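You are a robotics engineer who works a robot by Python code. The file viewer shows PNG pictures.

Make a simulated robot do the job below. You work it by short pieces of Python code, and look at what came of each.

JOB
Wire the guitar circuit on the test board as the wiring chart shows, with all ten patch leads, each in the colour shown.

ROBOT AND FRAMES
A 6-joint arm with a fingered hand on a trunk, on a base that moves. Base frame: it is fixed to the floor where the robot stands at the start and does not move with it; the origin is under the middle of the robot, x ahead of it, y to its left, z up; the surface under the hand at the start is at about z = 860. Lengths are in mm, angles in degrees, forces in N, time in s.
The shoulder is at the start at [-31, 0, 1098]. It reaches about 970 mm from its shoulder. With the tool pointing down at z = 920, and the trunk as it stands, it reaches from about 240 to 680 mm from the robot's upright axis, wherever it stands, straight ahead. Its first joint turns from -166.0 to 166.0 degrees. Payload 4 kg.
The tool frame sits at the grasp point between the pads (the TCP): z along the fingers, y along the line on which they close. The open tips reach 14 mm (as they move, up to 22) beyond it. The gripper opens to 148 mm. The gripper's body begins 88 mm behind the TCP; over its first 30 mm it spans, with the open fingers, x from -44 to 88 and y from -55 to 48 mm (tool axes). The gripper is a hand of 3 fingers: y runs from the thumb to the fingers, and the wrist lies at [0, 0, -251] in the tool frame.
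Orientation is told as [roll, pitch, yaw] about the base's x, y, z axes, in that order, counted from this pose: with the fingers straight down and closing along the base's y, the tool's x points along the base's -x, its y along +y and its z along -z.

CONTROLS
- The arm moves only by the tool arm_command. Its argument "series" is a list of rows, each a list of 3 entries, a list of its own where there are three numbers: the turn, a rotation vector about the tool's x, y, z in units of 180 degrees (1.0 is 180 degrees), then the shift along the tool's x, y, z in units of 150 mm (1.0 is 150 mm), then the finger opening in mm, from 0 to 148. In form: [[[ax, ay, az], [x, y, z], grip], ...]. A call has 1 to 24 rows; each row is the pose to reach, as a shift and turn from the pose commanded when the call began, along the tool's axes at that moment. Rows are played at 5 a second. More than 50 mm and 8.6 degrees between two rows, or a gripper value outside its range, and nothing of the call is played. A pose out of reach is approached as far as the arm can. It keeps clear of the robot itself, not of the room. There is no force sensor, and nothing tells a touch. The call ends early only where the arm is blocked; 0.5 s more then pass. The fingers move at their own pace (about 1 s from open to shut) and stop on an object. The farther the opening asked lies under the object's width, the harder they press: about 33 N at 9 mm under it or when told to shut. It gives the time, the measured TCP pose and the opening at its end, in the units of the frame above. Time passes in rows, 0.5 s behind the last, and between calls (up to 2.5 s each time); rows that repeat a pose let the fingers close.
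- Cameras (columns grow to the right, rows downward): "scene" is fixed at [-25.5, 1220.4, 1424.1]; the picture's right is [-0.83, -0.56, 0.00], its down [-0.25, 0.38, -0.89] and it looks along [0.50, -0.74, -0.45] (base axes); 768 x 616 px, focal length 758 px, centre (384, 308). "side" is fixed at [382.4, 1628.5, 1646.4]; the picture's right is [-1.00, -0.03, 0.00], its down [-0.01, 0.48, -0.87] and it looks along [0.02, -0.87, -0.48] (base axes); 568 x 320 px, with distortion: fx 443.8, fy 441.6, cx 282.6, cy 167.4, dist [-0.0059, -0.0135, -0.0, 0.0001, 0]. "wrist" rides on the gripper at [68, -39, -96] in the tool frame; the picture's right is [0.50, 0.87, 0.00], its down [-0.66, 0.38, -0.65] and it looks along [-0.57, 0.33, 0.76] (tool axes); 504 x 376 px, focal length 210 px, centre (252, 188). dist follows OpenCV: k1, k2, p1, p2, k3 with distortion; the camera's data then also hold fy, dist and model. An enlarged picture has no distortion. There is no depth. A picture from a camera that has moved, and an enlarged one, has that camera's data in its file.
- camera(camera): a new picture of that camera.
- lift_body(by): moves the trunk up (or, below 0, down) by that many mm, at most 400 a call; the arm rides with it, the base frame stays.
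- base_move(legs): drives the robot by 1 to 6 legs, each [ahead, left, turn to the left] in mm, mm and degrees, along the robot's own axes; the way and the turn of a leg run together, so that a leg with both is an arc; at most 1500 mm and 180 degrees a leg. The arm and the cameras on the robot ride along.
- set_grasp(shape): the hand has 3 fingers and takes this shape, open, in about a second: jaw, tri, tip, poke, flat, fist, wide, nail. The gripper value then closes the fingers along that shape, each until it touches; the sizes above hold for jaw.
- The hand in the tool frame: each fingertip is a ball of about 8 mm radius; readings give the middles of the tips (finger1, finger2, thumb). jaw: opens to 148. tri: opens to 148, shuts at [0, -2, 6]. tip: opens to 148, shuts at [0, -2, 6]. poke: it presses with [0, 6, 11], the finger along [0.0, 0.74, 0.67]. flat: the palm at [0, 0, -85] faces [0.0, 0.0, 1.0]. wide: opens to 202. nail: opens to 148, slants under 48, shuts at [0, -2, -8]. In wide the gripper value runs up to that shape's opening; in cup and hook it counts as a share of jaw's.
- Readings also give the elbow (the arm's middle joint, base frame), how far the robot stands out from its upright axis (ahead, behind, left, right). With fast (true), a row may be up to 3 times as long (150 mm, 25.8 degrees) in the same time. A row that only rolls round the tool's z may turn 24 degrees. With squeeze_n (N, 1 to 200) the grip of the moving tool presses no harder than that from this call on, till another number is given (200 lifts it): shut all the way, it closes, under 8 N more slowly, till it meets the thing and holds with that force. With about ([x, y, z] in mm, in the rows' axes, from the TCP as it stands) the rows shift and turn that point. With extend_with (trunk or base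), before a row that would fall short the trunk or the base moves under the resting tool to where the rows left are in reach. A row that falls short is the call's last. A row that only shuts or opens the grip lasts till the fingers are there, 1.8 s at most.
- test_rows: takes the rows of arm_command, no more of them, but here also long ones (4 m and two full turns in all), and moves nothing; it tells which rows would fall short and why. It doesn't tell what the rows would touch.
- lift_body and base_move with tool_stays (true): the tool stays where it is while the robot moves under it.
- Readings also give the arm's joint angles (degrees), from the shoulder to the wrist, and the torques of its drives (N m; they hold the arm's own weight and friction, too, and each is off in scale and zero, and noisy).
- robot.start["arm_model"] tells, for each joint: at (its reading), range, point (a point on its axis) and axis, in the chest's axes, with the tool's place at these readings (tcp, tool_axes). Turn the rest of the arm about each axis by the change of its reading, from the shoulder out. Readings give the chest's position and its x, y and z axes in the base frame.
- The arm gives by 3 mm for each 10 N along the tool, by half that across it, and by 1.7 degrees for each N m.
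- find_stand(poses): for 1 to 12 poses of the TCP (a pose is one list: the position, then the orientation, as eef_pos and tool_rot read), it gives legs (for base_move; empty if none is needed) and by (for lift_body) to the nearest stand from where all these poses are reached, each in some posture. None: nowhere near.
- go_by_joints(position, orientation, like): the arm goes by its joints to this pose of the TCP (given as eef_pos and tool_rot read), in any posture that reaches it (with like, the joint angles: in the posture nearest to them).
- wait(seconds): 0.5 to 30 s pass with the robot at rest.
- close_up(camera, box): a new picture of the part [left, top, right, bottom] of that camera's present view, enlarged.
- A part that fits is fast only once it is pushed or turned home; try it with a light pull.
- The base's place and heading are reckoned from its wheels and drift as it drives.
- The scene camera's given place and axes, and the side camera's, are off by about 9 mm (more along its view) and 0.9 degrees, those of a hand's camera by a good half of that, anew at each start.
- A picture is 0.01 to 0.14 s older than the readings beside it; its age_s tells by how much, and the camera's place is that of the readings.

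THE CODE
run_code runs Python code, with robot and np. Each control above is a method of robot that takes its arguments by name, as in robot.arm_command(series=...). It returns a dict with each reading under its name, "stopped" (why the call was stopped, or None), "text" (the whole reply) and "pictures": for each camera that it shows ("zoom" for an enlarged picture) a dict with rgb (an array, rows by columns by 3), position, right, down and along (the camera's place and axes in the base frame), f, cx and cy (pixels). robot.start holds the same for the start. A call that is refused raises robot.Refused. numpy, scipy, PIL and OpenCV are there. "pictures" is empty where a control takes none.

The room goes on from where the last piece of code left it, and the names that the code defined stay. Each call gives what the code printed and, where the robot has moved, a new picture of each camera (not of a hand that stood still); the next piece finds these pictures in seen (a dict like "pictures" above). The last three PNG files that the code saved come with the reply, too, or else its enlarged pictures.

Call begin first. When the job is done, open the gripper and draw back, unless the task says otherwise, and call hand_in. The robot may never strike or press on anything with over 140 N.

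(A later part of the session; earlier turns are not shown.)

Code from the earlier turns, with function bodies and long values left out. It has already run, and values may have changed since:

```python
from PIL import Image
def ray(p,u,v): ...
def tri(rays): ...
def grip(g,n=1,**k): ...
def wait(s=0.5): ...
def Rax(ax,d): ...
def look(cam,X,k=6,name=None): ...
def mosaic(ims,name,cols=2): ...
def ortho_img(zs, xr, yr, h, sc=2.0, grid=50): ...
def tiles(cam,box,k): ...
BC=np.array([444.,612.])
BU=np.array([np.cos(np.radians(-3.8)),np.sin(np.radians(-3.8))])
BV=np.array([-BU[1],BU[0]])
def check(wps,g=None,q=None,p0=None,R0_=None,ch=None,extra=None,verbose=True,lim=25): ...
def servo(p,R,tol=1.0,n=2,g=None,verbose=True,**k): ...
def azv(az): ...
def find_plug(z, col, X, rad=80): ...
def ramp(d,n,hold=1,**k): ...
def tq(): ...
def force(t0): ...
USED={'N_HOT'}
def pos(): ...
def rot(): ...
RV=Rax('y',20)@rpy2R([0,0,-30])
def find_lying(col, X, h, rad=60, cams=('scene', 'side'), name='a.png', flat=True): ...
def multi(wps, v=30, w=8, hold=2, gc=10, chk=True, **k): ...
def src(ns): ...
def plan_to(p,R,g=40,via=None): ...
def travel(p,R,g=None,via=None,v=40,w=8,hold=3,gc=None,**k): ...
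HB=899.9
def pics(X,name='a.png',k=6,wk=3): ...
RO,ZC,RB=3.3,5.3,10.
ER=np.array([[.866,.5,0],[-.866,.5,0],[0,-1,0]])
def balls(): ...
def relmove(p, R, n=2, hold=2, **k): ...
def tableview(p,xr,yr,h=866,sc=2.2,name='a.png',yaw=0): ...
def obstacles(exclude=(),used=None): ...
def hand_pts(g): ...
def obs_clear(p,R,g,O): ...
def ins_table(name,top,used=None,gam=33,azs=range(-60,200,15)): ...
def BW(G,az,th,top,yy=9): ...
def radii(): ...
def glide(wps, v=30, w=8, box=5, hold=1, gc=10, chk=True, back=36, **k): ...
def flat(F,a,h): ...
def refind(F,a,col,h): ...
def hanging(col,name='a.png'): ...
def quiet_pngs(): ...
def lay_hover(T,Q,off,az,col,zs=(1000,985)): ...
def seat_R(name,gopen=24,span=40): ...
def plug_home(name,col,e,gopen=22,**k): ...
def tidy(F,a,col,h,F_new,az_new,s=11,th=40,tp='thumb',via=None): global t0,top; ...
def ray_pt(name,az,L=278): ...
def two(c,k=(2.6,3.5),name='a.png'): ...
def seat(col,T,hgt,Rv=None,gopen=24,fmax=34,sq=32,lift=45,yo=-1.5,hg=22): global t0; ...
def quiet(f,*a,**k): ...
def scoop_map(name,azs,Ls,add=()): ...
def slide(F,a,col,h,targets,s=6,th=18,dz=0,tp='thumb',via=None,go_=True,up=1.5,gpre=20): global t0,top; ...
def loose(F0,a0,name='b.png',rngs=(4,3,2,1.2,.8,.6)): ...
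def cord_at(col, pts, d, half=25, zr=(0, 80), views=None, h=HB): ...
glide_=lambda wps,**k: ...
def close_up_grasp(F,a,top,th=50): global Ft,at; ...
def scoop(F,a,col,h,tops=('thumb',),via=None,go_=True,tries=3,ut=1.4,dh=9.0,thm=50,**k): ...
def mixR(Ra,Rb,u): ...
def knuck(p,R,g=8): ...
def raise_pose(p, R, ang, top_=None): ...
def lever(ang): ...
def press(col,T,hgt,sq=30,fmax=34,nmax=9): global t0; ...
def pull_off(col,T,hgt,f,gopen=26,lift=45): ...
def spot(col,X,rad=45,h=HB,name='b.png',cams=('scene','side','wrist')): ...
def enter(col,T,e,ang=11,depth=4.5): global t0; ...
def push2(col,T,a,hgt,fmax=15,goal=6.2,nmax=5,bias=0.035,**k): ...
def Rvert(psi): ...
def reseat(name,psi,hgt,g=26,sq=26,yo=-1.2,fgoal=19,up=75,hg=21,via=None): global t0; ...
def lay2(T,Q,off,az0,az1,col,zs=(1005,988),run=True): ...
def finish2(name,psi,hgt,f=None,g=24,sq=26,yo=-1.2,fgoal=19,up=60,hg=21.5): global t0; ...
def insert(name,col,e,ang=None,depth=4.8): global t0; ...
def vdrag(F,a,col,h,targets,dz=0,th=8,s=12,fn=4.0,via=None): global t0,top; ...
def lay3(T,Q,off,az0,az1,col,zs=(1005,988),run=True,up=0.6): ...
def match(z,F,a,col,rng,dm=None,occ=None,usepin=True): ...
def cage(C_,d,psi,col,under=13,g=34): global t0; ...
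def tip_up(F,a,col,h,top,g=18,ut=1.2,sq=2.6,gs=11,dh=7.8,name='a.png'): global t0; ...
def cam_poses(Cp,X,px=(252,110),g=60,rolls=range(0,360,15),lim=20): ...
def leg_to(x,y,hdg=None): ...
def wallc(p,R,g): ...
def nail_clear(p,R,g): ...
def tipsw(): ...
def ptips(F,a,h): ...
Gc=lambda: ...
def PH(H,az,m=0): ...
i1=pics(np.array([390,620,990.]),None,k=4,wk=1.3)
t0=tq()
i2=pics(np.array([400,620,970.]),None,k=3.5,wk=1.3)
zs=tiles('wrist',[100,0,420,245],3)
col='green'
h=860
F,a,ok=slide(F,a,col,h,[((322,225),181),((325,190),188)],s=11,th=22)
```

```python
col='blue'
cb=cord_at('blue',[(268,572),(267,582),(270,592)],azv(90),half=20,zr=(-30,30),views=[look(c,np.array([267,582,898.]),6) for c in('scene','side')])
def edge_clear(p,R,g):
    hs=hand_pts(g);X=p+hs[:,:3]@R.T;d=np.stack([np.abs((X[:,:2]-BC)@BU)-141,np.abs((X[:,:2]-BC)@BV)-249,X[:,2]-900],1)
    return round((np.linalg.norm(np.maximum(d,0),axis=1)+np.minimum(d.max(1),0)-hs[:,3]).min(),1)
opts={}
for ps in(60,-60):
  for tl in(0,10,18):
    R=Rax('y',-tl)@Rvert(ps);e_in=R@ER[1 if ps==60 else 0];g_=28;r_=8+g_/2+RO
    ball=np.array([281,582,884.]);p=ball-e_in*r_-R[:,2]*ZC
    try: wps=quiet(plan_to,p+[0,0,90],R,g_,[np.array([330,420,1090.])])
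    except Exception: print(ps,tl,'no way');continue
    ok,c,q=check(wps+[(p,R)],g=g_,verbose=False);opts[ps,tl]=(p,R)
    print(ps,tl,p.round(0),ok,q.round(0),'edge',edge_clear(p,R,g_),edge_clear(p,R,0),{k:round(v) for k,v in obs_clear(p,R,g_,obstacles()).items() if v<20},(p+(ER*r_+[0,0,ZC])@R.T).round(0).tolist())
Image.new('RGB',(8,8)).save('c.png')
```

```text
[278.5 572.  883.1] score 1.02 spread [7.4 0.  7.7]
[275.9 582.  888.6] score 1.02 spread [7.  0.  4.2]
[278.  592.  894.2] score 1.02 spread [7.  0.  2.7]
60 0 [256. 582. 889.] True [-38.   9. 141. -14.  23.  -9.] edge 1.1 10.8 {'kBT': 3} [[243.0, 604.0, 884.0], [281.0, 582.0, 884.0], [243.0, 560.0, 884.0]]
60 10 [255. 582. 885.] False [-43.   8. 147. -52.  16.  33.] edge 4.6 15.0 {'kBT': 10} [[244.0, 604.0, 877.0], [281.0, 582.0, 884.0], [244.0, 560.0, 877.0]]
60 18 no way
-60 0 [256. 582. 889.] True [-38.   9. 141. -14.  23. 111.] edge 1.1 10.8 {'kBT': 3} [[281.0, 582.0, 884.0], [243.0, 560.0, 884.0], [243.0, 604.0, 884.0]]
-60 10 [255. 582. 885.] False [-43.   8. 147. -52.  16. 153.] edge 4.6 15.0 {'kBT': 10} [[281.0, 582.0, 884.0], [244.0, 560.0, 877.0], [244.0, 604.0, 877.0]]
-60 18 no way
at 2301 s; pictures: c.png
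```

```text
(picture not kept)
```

```python
pc=np.array([358,496,916.]);Rc=Rvert(-55);c=obs_clear(pc,Rc,30,obstacles());print({k:round(v,1) for k,v in c.items() if v<20})
travel(pc+[0,0,75],Rc,g=30,squeeze_n=200,hold=2,via=[np.array([350,330,1000.]),np.array([352,450,1030.])]);servo(pc+[0,0,75],Rc,verbose=False)
cb=cord_at('blue',[(368,492),(356,497),(345,502)],azv(155),half=15,zr=(5,45))
pics(np.array([356,497,925.]),'a.png',k=4,wk=1.8);Image.new('RGB',(8,8)).save('b.png');Image.new('RGB',(8,8)).save('c.png')
```

```text
{'SW_BRIDGE': np.float64(7.3)}
[369.1 494.3 927.8] score 0.07 spread [1.5 3.2 5.4]
[356.6 498.4 923.1] score 0.99 spread [0.8 1.7 2.5]
[345.3 502.6 920.1] score 0.97 spread [0.8 1.8 2.3]
at 2305 s; pictures: scene, wrist, side, a.png, b.png, c.png
```

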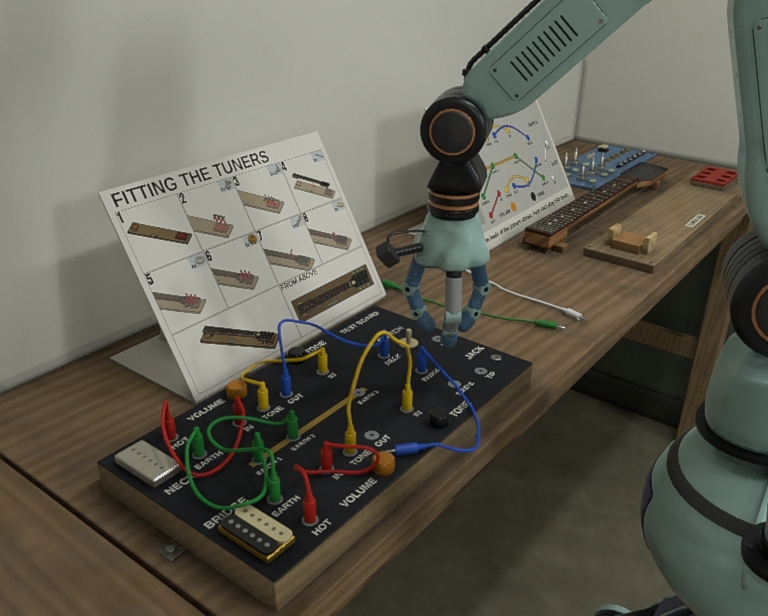

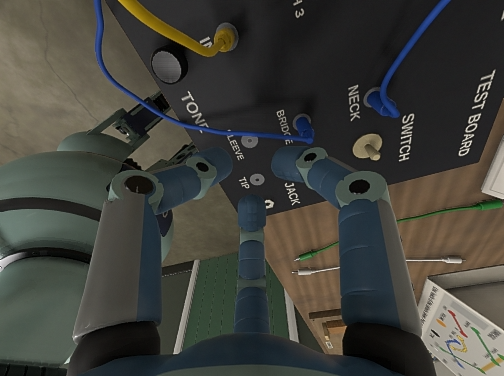

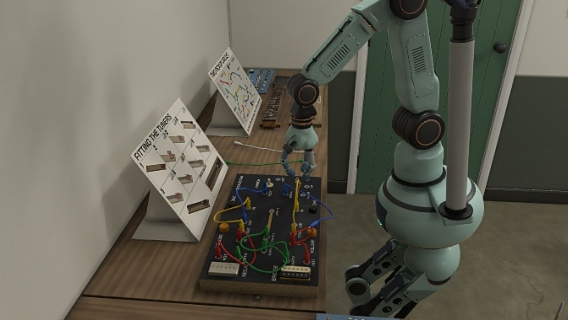

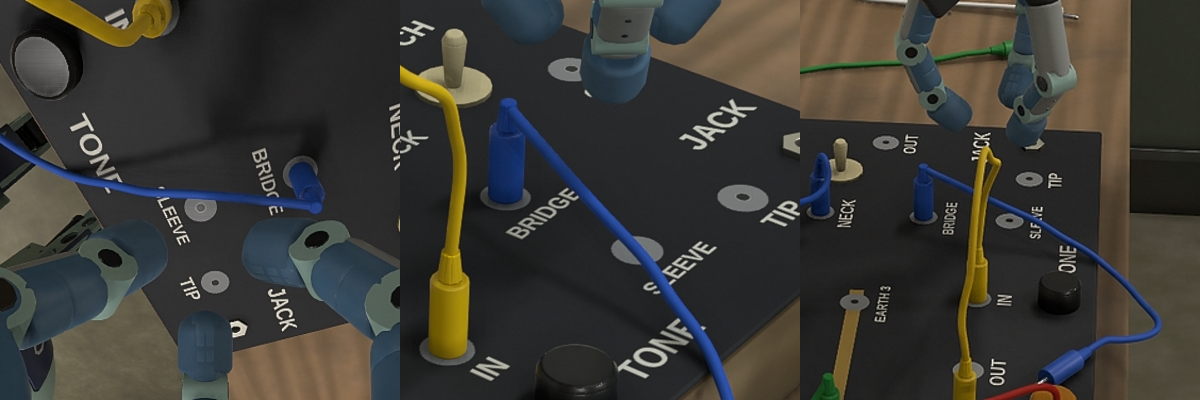

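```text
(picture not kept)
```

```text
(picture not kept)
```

```python
pc=np.array([358.5,502,916.]);relmove(pc+[0,0,40],Rc,n=3,hold=1);t0=tq();relmove(pc,Rc,n=4,hold=1);print(force(t0).round(1),balls().round(0))
i1=pics(np.array([356,498,922.]),None,k=5,wk=2);t0=tq();grip(0,2,squeeze_n=8);print(radii(),force(t0).round(1));mosaic(i1+pics(np.array([356,498,922.]),None,k=5,wk=2),'a.png',3)
```

```text
[ 0.7  0.2 -0.8] [[387. 503. 912.]
 [350. 477. 910.]
 [345. 521. 910.]]
[7.4 6.5 5.9] [-0.6 -0.7  3. ]
at 2309 s; pictures: scene, wrist, side, a.png
```

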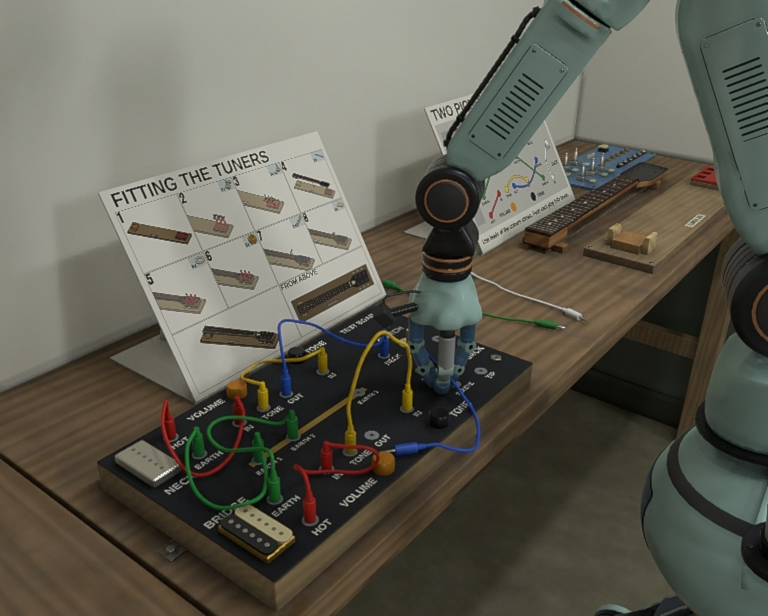

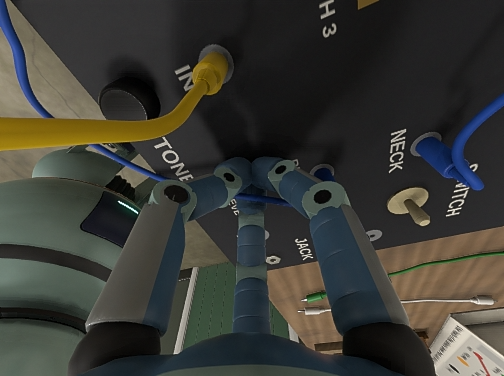

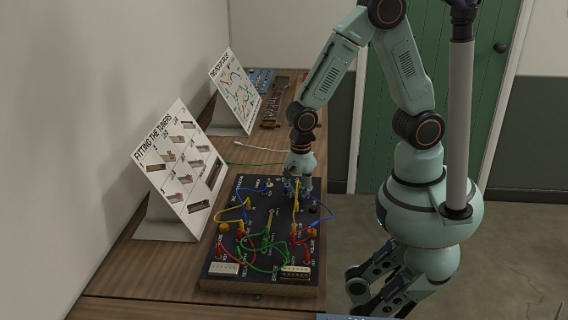

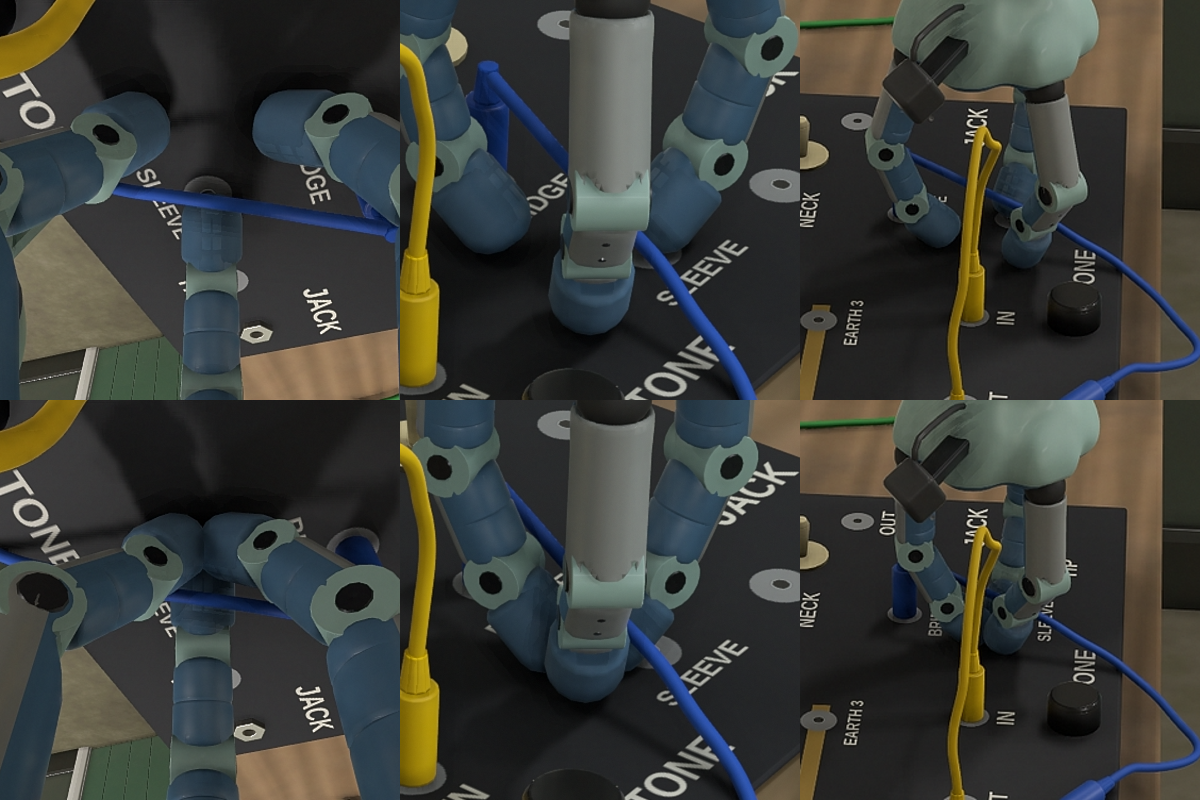

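```python
tp=tq();Wc=[([346,505,945],-57),([322,522,972],-68),([300,558,998],-85),([292,585,1022],-95)]
ok,c,q=check([(np.array(p_,float),Rvert(ps)) for p_,ps in Wc],g=0);assert ok
for p_,ps in Wc:
    multi([(p_,Rvert(ps))],v=9,w=5,hold=1,gc=0,verbose=False);f=force(tp);tp=tq();print(radii(),f.round(1))
    if np.linalg.norm(f[:2])>3 or f[2]<-2: break
two(np.array([330,570,960.]),(3,4))
```

```text
0 q [-19.   4. 131.  -5.  36.  80.]  {'board': 15}
1 q [-23.  -1. 133.  -5.  40.  95.]  {}
2 q [-31.  -4. 132.  -7.  45. 121.]  {}
3 q [-36.  -5. 129.  -7.  49. 136.]  {}
[7.4 6.5 5.9] [ 0.4  0.2 -1. ]
[7.4 5.7 5.9] [ 0.4 -0.6  0.8]
[7.4 5.7 5.9] [-1.  -0.4  0. ]
[7.4 5.7 5.9] [ 0.1 -0.7 -3. ]
at 2316 s; pictures: scene, wrist, side, a.png
```

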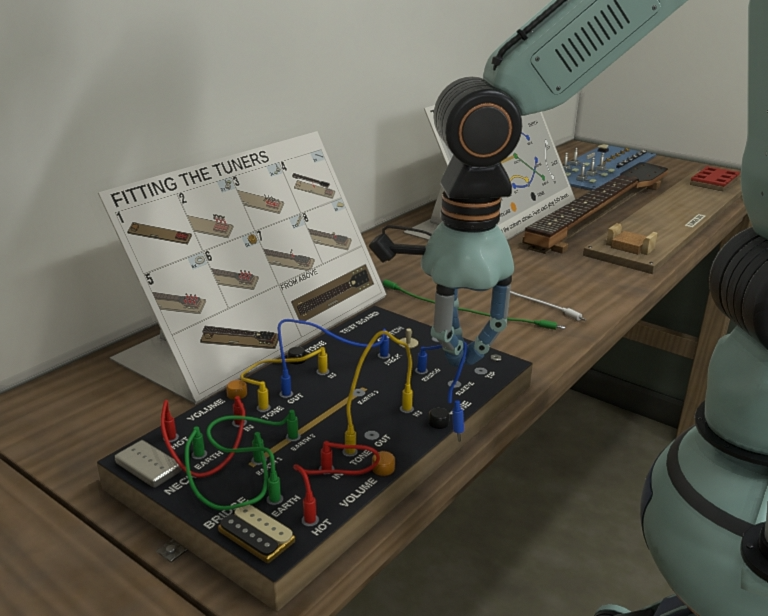

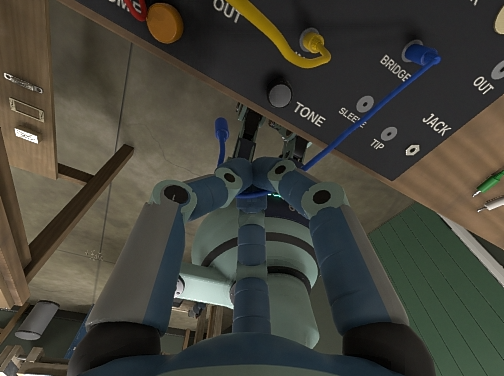

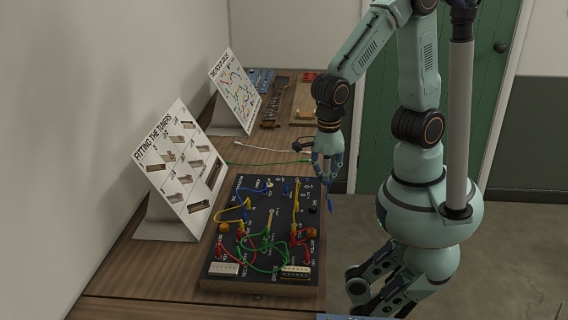

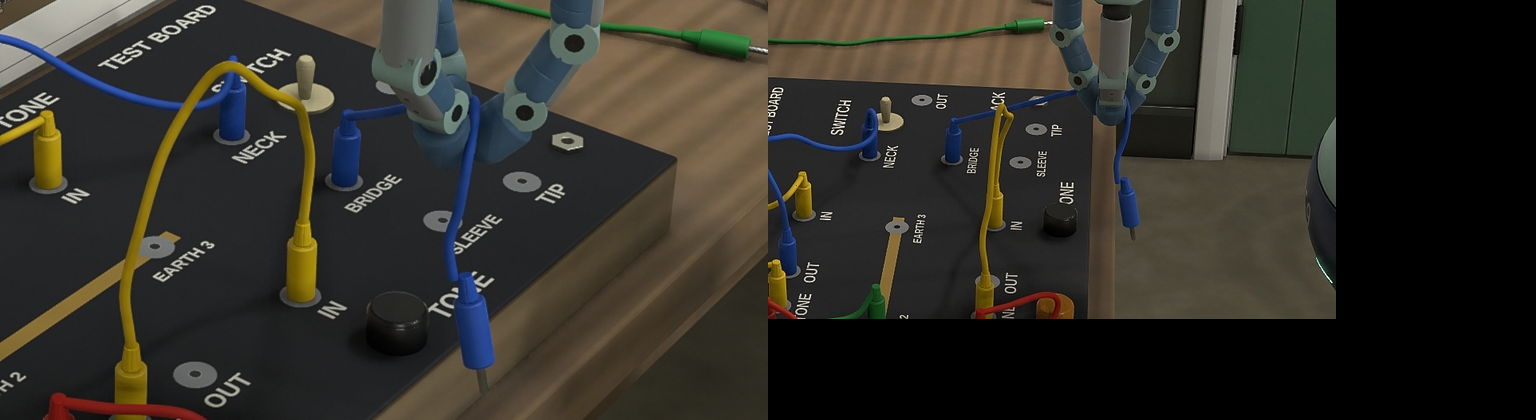

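```python
Wc=[(np.array(p_,float),Rvert(ps)) for p_,ps in (([283,525,1043],-68),([292,440,1052],-22),([325,360,1038],18),([345,308,1000],40))]
ok,c,q=check(Wc,g=0);assert ok
glide(Wc,v=14,w=7,box=5,hold=3,gc=0,back=0);print(radii())
H=pos();z2=[look(c,H+[-5,-25,-60],5) for c in('scene','side')];c=tri([ray(q,*find_plug(q,col,H+[-5,-25,-65],45)) for q in z2])[0];print(c.round(0));two(H+[20,30,-50],(3,4))
```

```text
0 q [-28. -13. 133.  -5.  53.  99.]  {}
1 q [-10. -17. 134.  -2.  54.  33.]  {}
2 q [  8. -11. 131.   2.  52. -26.]  {}
3 q [ 16.  -3. 129.   4.  45. -58.]  {}
[6.1 5.7 5.8]
[354. 273. 925.]
at 2324 s; pictures: scene, wrist, side, a.png
```

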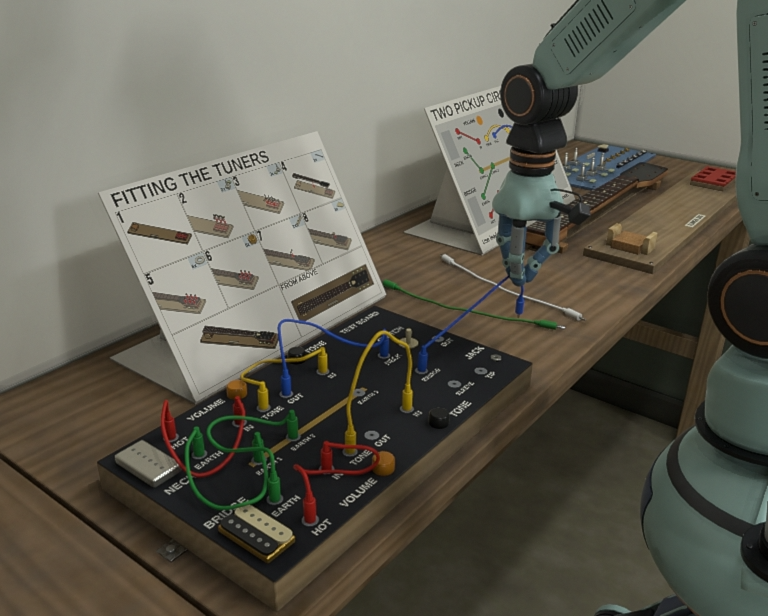

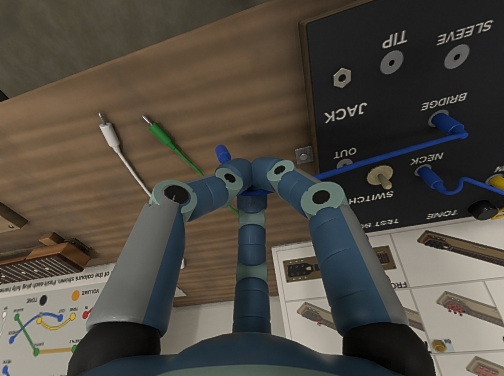

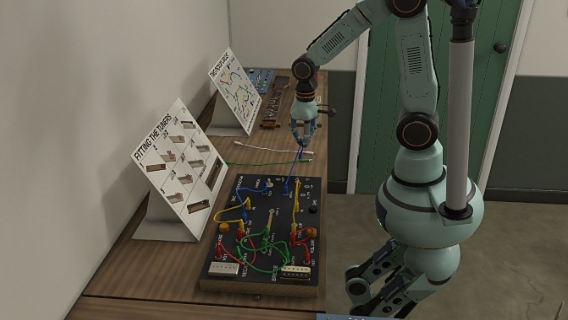

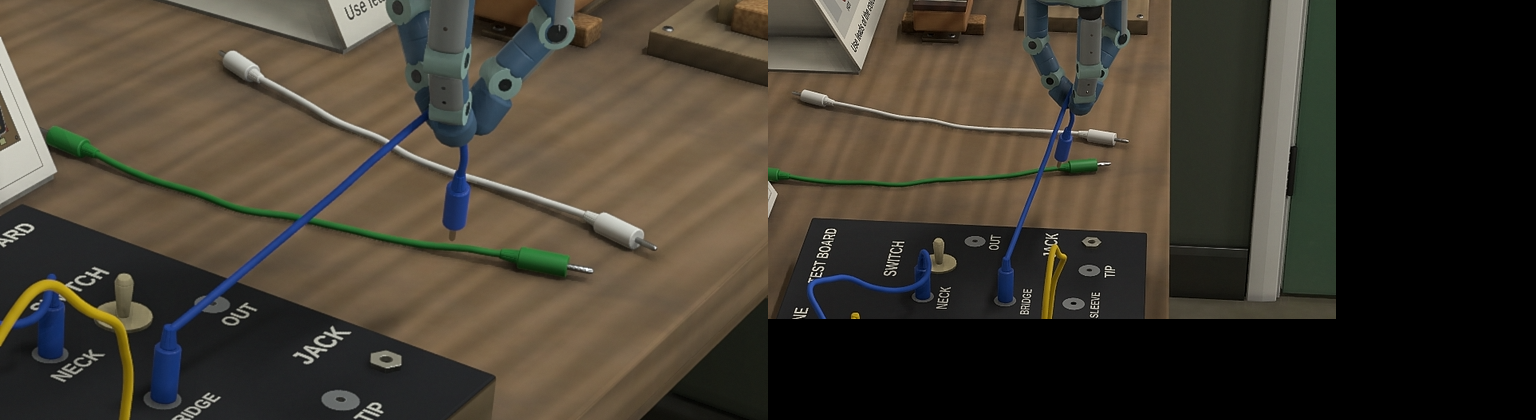

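```python
Wc=[(np.array(p_,float),Rvert(ps)) for p_,ps in (([332,297,975],35),([332,294,956],30),([348,295,942],25),([378,299,918],15),([402,300,895],5),([412,300,882],5))]
ok,c,q=check(Wc,g=0);assert ok;print([edge_clear(p_,R_,40) for p_,R_ in Wc])
glide(Wc,v=9,w=7,box=3,hold=2,gc=0,back=0);print(radii())
pics(np.array([380,295,880.]),'a.png',k=3.5,wk=1.3)
```

```text
0 q [ 19.  -1. 133.   4.  40. -57.]  {}
1 q [ 19.   1. 134.   5.  37. -52.]  {}
2 q [ 18.   5. 132.   5.  35. -46.]  {}
3 q [ 16.  11. 128.   4.  33. -34.]  {}
4 q [ 15.  16. 124.   4.  31. -23.]  {'table': 20}
5 q [ 14.  19. 122.   4.  30. -22.]  {'table': 6, 'board': 21}
[np.float64(71.3), np.float64(57.5), np.float64(46.1), np.float64(29.1), np.float64(20.5), np.float64(14.5)]
[7.  5.7 5.8]
at 2329 s; pictures: scene, wrist, side, a.png
```

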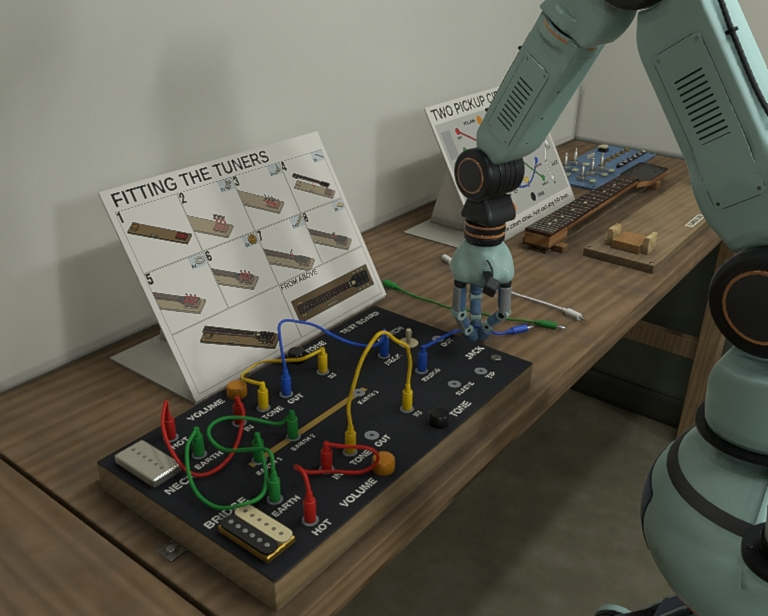

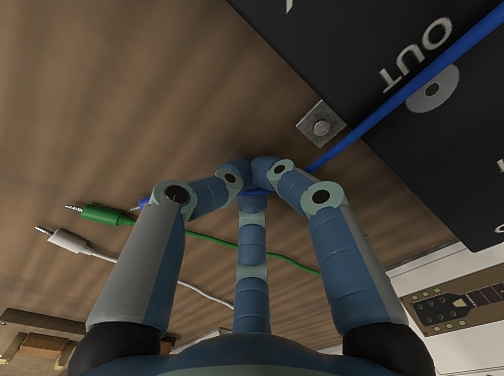

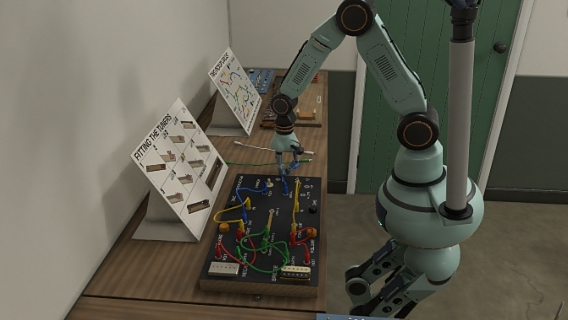

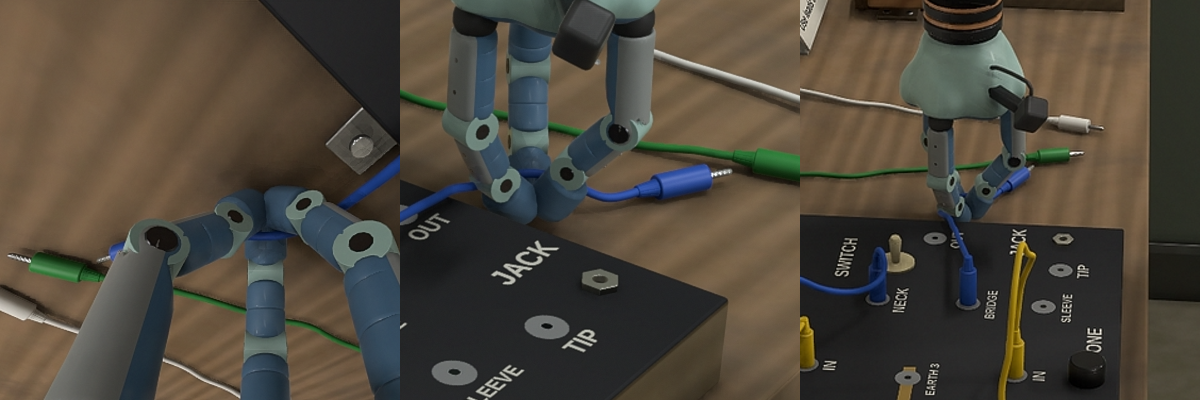

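```python
R_=Rvert(40);p_=np.array([405,292,882.]);print(edge_clear(p_,R_,50),edge_clear(p_+[-14,0,0],R_,50))
multi([(p_,R_)],v=8,w=8,hold=1,gc=0,verbose=False);grip(50,2,squeeze_n=200);ramp([-14,0,0],2,hold=1);i1=pics(np.array([395,295,880.]),None,k=3.5,wk=1.3);t0=tq()
ramp([0,0,25],3,hold=1);print(force(t0).round(1));mosaic(i1+pics(np.array([395,295,890.]),None,k=3.5,wk=1.3),'a.png',3)
```

```text
17.2 17.8
[-0.4  0.5  0.2]
at 2334 s; pictures: scene, wrist, side, a.png
```

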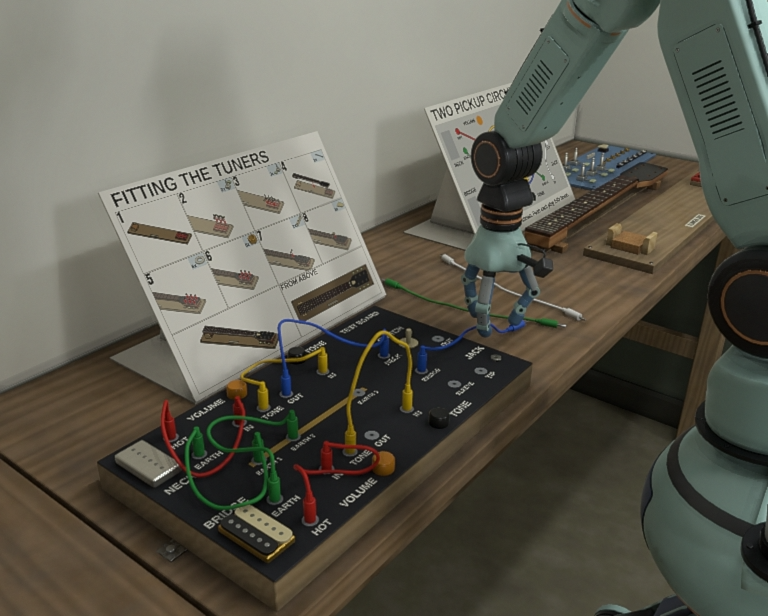

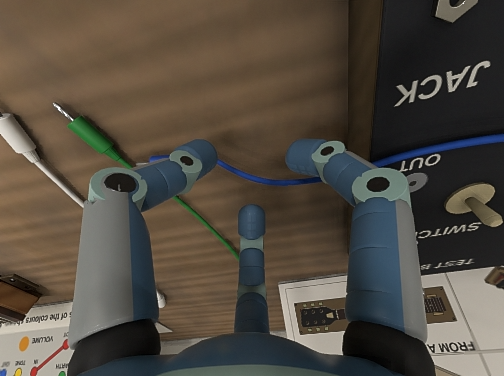

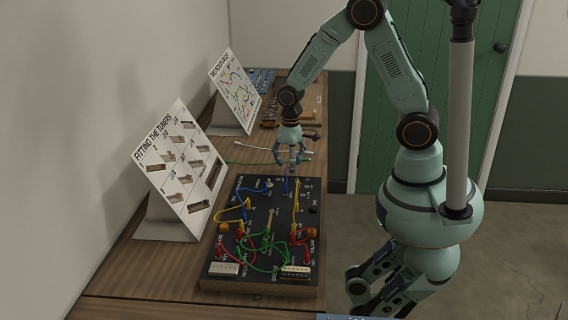

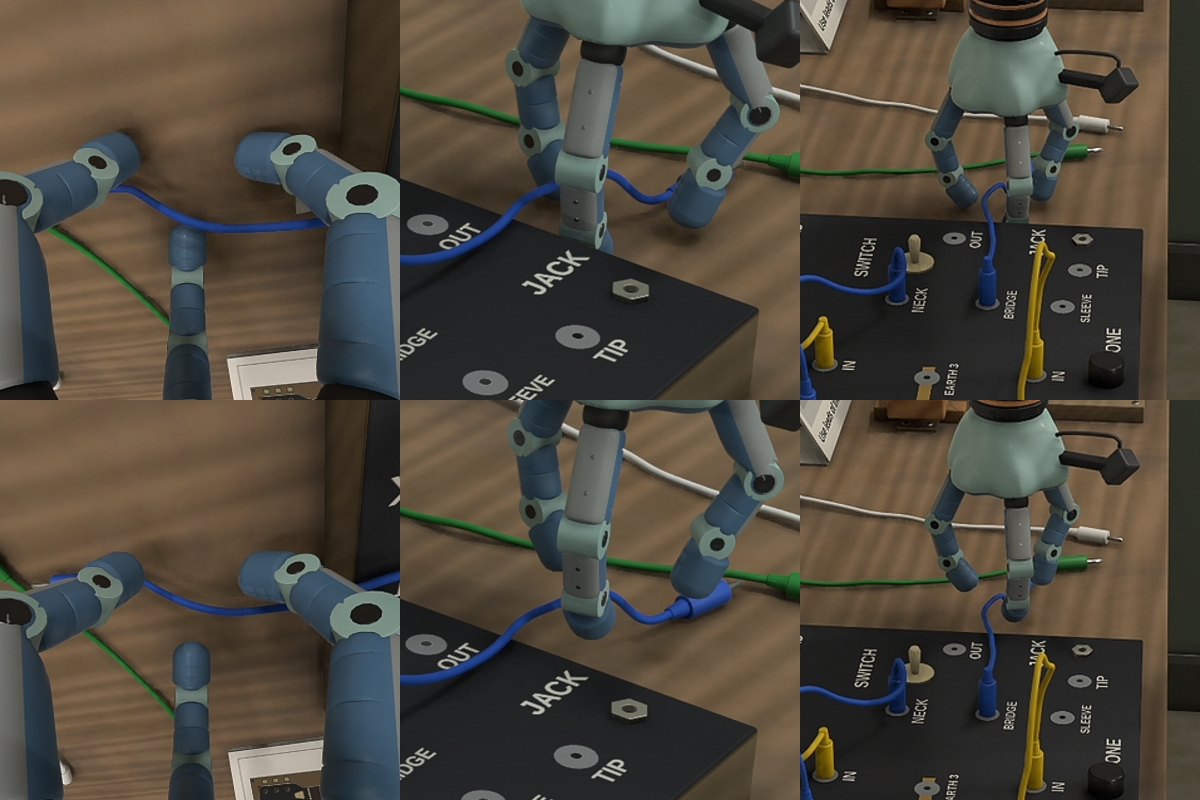

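```python
t0=tq();ramp([0,0,25],3,hold=1);f=force(t0);print(f.round(1));assert f[2]>-2
ramp([0,0,60],3,hold=2);h=860
F,a=find_lying(col,(365,238),866,45,('wrist','scene','side'),'a.png');F,a=flat(F,a,h);az=np.degrees(np.arctan2(a[1],a[0]));G=F-a*22;G[2]=h+12
for th in(38,44,48): print(th,edge_clear(*BW(G,az,th,'thumb'),14),{k:round(v) for k,v in obs_clear(*BW(G,az,th,'thumb'),12,obstacles()).items() if v<25})
two(np.array([380,290,880.]),(4,5),'b.png')
```

```text
[-0.5  0.2  2.3]
fit F [372.09 213.76 866.25] a [-0.28 -0.96 -0.  ] [[22, 9, 0, 0], [28, 21, 0, 0], [23, 19, 0, 0]] 0.38
az -106
38 54.1 {}
44 41.5 {}
48 33.0 {}
at 2336 s; pictures: scene, wrist, side, a.png, b.png
```

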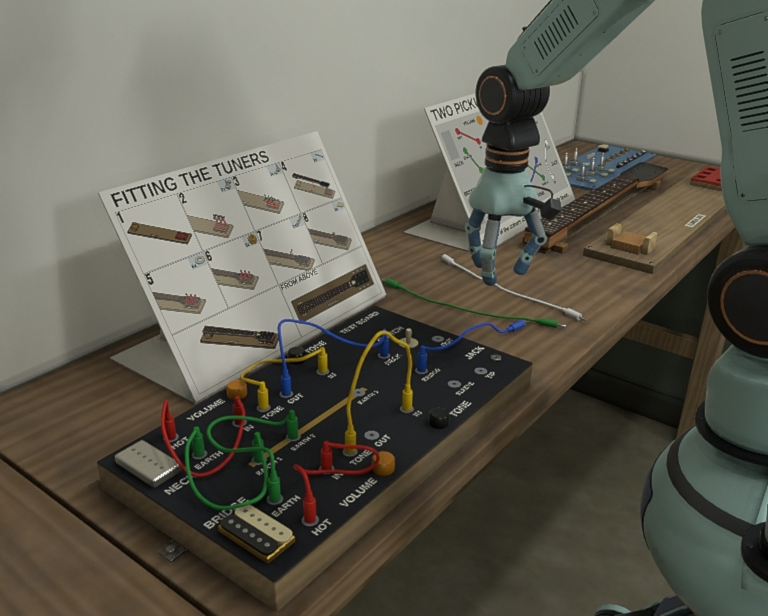

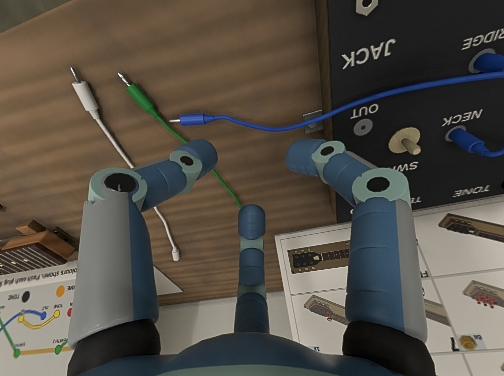

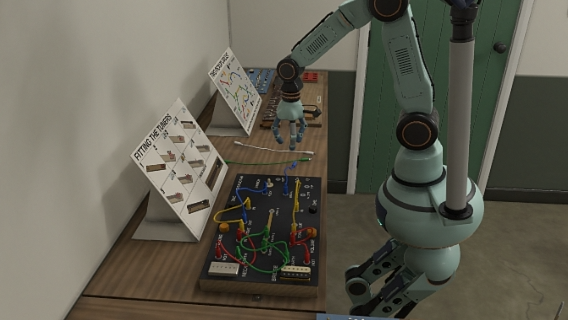

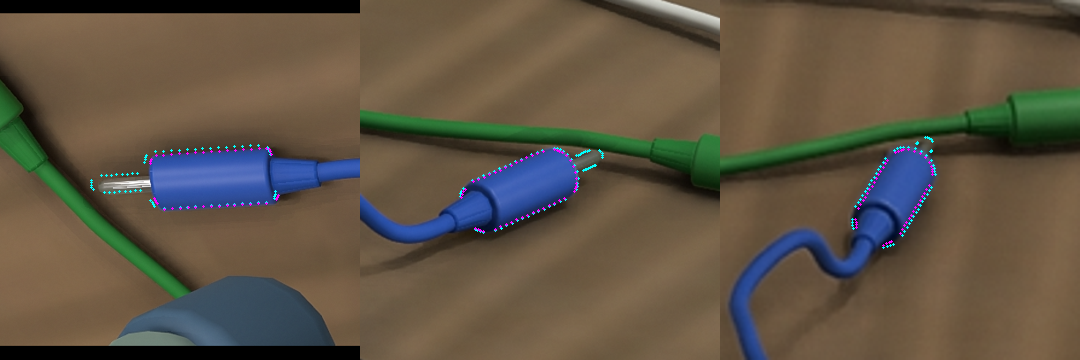

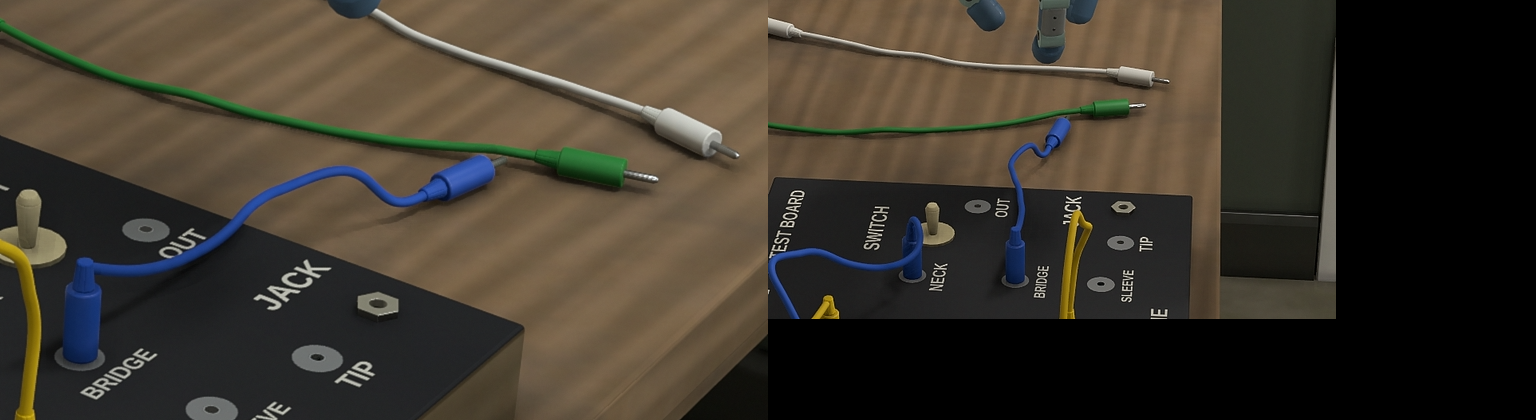

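```python
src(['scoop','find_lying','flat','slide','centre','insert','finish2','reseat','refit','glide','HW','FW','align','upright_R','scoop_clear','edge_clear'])
print(pos(), rot(), USED)
```

```text
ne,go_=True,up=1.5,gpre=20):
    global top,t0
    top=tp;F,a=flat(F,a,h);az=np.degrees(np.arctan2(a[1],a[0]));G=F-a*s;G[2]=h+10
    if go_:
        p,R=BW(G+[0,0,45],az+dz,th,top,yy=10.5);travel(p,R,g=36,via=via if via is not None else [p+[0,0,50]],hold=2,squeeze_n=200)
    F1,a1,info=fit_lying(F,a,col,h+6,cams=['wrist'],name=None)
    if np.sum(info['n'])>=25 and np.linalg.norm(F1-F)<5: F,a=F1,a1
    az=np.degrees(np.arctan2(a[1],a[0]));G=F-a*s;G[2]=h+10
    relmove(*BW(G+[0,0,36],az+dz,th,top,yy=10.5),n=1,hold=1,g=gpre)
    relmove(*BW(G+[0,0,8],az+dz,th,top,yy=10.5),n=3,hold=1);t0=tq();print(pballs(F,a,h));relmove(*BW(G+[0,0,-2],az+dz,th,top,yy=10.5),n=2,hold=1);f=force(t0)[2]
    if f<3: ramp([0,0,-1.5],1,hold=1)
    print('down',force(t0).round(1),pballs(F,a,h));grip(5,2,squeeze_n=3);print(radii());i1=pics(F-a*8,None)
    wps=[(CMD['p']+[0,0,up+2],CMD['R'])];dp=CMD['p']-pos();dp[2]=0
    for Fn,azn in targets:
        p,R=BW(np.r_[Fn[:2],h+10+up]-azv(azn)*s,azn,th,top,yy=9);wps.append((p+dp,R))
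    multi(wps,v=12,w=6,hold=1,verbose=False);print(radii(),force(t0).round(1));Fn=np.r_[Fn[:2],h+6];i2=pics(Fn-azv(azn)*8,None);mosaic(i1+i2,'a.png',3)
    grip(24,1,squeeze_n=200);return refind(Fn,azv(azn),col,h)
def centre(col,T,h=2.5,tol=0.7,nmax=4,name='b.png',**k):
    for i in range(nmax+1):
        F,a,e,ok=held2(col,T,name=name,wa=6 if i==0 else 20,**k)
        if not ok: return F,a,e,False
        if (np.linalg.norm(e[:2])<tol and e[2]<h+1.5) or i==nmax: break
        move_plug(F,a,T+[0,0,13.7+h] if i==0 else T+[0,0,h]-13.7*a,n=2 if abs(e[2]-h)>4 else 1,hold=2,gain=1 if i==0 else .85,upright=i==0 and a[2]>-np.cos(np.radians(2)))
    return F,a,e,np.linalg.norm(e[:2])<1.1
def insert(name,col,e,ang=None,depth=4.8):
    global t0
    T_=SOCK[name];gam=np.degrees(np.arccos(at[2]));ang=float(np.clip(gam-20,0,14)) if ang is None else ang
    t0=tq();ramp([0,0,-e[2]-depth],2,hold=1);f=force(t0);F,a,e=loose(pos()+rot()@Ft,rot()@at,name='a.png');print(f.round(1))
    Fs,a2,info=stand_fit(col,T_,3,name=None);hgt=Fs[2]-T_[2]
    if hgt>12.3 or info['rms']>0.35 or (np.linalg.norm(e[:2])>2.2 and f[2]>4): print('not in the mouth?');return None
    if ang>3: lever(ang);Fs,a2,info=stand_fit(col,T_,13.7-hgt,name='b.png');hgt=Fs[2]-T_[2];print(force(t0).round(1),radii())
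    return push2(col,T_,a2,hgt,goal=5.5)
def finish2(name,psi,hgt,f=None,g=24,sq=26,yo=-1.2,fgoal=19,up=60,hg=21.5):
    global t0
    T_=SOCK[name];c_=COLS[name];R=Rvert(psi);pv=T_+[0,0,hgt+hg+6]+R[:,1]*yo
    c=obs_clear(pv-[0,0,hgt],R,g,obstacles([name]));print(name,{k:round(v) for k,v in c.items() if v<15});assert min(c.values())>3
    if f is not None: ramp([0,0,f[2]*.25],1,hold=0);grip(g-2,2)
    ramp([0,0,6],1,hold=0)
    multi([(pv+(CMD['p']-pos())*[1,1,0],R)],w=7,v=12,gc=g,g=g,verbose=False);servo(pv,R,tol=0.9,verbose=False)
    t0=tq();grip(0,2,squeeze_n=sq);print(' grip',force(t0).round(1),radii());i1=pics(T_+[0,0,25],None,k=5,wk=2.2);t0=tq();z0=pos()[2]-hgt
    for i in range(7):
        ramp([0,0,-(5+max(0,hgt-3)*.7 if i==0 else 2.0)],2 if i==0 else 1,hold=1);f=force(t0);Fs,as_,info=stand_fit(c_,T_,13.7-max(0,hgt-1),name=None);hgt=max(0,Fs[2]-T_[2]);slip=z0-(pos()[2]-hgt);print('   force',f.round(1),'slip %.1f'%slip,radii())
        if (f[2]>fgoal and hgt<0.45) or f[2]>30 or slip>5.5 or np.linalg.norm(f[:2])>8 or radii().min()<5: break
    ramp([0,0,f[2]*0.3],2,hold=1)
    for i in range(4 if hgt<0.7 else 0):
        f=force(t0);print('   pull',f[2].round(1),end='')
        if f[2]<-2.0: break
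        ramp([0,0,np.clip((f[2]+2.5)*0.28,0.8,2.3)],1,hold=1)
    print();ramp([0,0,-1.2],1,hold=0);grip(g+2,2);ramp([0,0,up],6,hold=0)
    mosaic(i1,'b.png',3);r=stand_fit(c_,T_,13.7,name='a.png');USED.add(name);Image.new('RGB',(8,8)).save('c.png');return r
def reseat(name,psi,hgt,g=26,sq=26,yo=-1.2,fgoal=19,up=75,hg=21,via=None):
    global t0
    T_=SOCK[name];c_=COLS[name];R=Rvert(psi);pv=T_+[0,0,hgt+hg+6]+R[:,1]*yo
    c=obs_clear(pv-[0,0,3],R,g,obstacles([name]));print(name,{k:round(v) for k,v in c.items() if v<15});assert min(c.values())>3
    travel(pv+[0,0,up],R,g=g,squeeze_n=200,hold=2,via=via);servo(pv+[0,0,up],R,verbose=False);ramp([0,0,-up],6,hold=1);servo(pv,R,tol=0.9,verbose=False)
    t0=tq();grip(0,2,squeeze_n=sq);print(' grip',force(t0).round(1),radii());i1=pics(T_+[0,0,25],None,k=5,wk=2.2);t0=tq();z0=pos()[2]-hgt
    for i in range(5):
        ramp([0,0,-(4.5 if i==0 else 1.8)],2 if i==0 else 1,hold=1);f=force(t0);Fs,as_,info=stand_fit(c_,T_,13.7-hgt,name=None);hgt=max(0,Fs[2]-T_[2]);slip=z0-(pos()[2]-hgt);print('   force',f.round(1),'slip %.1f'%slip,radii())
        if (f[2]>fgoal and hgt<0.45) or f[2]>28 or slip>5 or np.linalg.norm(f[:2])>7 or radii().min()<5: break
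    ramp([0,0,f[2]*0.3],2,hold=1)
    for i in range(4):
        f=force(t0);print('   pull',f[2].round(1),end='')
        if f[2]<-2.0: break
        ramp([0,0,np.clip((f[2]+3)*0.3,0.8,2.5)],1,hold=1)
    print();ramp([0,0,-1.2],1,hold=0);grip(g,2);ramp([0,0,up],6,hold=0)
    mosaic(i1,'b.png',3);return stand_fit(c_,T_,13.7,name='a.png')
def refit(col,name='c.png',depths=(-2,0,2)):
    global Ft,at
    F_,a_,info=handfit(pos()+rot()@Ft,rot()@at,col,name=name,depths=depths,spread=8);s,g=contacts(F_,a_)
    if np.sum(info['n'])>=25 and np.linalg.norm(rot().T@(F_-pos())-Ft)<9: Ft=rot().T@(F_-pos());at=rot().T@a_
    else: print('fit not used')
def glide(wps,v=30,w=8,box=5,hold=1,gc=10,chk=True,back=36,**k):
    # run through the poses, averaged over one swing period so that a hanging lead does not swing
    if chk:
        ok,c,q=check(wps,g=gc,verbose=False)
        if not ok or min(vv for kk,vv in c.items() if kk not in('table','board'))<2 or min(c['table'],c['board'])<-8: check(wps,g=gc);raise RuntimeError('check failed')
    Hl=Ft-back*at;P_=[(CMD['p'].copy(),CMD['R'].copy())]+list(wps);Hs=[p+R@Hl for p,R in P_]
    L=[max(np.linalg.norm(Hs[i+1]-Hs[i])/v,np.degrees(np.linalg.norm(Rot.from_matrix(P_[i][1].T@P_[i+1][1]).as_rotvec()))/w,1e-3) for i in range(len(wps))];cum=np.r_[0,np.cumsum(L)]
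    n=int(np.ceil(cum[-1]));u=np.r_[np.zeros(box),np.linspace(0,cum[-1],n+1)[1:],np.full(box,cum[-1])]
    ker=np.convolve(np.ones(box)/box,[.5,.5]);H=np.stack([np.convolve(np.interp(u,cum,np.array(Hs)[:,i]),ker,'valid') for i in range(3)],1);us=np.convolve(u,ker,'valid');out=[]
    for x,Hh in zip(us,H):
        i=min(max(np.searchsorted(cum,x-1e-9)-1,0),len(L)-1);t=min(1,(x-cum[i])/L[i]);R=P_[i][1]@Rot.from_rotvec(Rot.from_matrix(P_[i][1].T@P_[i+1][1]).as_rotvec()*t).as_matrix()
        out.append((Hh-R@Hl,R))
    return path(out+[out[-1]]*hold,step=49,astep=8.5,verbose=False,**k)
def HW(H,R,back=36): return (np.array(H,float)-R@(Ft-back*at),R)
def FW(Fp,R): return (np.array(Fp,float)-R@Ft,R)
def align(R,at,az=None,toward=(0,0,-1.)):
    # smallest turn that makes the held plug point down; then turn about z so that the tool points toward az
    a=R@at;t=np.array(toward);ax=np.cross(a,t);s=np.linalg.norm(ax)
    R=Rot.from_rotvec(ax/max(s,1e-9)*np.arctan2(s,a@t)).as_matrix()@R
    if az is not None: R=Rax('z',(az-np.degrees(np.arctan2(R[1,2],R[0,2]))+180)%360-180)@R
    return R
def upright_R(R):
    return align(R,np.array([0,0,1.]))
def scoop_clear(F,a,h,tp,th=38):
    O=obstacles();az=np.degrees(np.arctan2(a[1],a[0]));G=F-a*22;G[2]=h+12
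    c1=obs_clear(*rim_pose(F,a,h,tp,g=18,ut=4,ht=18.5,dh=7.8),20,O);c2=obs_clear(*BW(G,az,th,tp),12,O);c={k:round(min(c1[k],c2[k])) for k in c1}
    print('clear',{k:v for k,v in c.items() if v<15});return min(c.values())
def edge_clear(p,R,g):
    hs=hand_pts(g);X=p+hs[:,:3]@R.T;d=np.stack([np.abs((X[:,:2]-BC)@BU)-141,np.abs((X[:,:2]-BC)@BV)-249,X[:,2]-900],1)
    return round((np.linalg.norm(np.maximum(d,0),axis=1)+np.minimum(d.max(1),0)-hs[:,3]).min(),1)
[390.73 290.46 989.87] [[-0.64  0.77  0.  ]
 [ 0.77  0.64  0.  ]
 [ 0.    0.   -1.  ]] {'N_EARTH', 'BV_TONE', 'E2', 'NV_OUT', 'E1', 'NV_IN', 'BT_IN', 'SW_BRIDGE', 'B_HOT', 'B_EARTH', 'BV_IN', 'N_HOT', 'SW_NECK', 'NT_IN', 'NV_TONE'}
at 2336 s; pictures: none, as the robot has not moved
```

```python
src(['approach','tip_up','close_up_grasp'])
print(F,a,h,col)
two([380,420,900],(2.0,2.6),'a.png')
pics(F,'b.png',k=6,wk=1.6);
ins_table('BV_OUT','thumb')
```

```text
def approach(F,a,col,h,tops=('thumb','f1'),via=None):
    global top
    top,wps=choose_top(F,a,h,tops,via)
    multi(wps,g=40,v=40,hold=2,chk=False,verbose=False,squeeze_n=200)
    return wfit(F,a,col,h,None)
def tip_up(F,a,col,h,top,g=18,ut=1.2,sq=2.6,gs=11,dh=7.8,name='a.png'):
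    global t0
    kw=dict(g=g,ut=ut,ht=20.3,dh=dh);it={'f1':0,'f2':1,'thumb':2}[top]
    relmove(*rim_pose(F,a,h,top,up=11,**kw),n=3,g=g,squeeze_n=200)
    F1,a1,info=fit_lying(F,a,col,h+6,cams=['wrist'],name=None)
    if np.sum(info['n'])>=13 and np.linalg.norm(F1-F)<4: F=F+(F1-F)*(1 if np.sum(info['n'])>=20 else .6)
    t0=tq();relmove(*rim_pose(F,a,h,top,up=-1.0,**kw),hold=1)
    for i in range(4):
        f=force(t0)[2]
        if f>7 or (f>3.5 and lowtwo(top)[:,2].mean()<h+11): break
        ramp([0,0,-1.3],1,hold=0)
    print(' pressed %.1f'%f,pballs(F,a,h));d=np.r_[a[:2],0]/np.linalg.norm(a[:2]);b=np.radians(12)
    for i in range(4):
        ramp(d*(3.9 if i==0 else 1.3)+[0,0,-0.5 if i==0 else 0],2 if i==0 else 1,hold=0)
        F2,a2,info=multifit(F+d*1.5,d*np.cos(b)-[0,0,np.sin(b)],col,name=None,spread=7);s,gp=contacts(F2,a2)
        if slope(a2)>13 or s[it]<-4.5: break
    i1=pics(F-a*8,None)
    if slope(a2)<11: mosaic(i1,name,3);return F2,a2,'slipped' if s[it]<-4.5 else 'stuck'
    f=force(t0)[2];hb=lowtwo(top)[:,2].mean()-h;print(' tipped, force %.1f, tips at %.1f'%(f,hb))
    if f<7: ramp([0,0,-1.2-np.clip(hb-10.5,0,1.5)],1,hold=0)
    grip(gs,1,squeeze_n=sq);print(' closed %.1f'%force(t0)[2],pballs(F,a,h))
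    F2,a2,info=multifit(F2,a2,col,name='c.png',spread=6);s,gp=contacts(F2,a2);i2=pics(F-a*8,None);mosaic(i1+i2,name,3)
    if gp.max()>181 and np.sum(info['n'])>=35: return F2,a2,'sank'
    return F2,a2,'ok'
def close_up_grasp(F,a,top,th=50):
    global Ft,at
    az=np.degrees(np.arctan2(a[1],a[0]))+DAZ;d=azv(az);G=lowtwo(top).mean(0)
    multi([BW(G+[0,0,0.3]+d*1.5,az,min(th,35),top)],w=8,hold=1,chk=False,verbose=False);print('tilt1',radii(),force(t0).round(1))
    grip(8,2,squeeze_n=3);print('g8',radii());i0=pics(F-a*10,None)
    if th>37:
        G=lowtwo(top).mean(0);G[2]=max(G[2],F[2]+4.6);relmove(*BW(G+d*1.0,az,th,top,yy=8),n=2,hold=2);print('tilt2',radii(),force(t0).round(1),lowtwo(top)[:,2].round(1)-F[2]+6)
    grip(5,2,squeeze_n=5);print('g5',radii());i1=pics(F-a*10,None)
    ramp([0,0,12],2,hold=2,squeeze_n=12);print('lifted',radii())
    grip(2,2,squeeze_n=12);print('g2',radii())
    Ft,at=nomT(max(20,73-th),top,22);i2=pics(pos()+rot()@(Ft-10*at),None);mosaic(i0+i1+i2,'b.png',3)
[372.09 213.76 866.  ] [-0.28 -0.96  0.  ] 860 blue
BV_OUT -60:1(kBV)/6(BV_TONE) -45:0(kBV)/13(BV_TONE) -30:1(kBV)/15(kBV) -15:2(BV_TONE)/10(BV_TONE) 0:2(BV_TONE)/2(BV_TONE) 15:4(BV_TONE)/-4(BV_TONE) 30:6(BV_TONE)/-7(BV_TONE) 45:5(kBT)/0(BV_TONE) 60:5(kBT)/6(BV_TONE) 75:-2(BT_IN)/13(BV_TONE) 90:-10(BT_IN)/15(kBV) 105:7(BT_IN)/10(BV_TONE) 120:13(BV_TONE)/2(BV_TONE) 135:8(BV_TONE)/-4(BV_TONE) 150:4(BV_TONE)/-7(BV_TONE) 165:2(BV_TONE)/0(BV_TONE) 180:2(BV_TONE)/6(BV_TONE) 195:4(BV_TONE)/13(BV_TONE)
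at 2336 s; pictures: a.png, b.png
```

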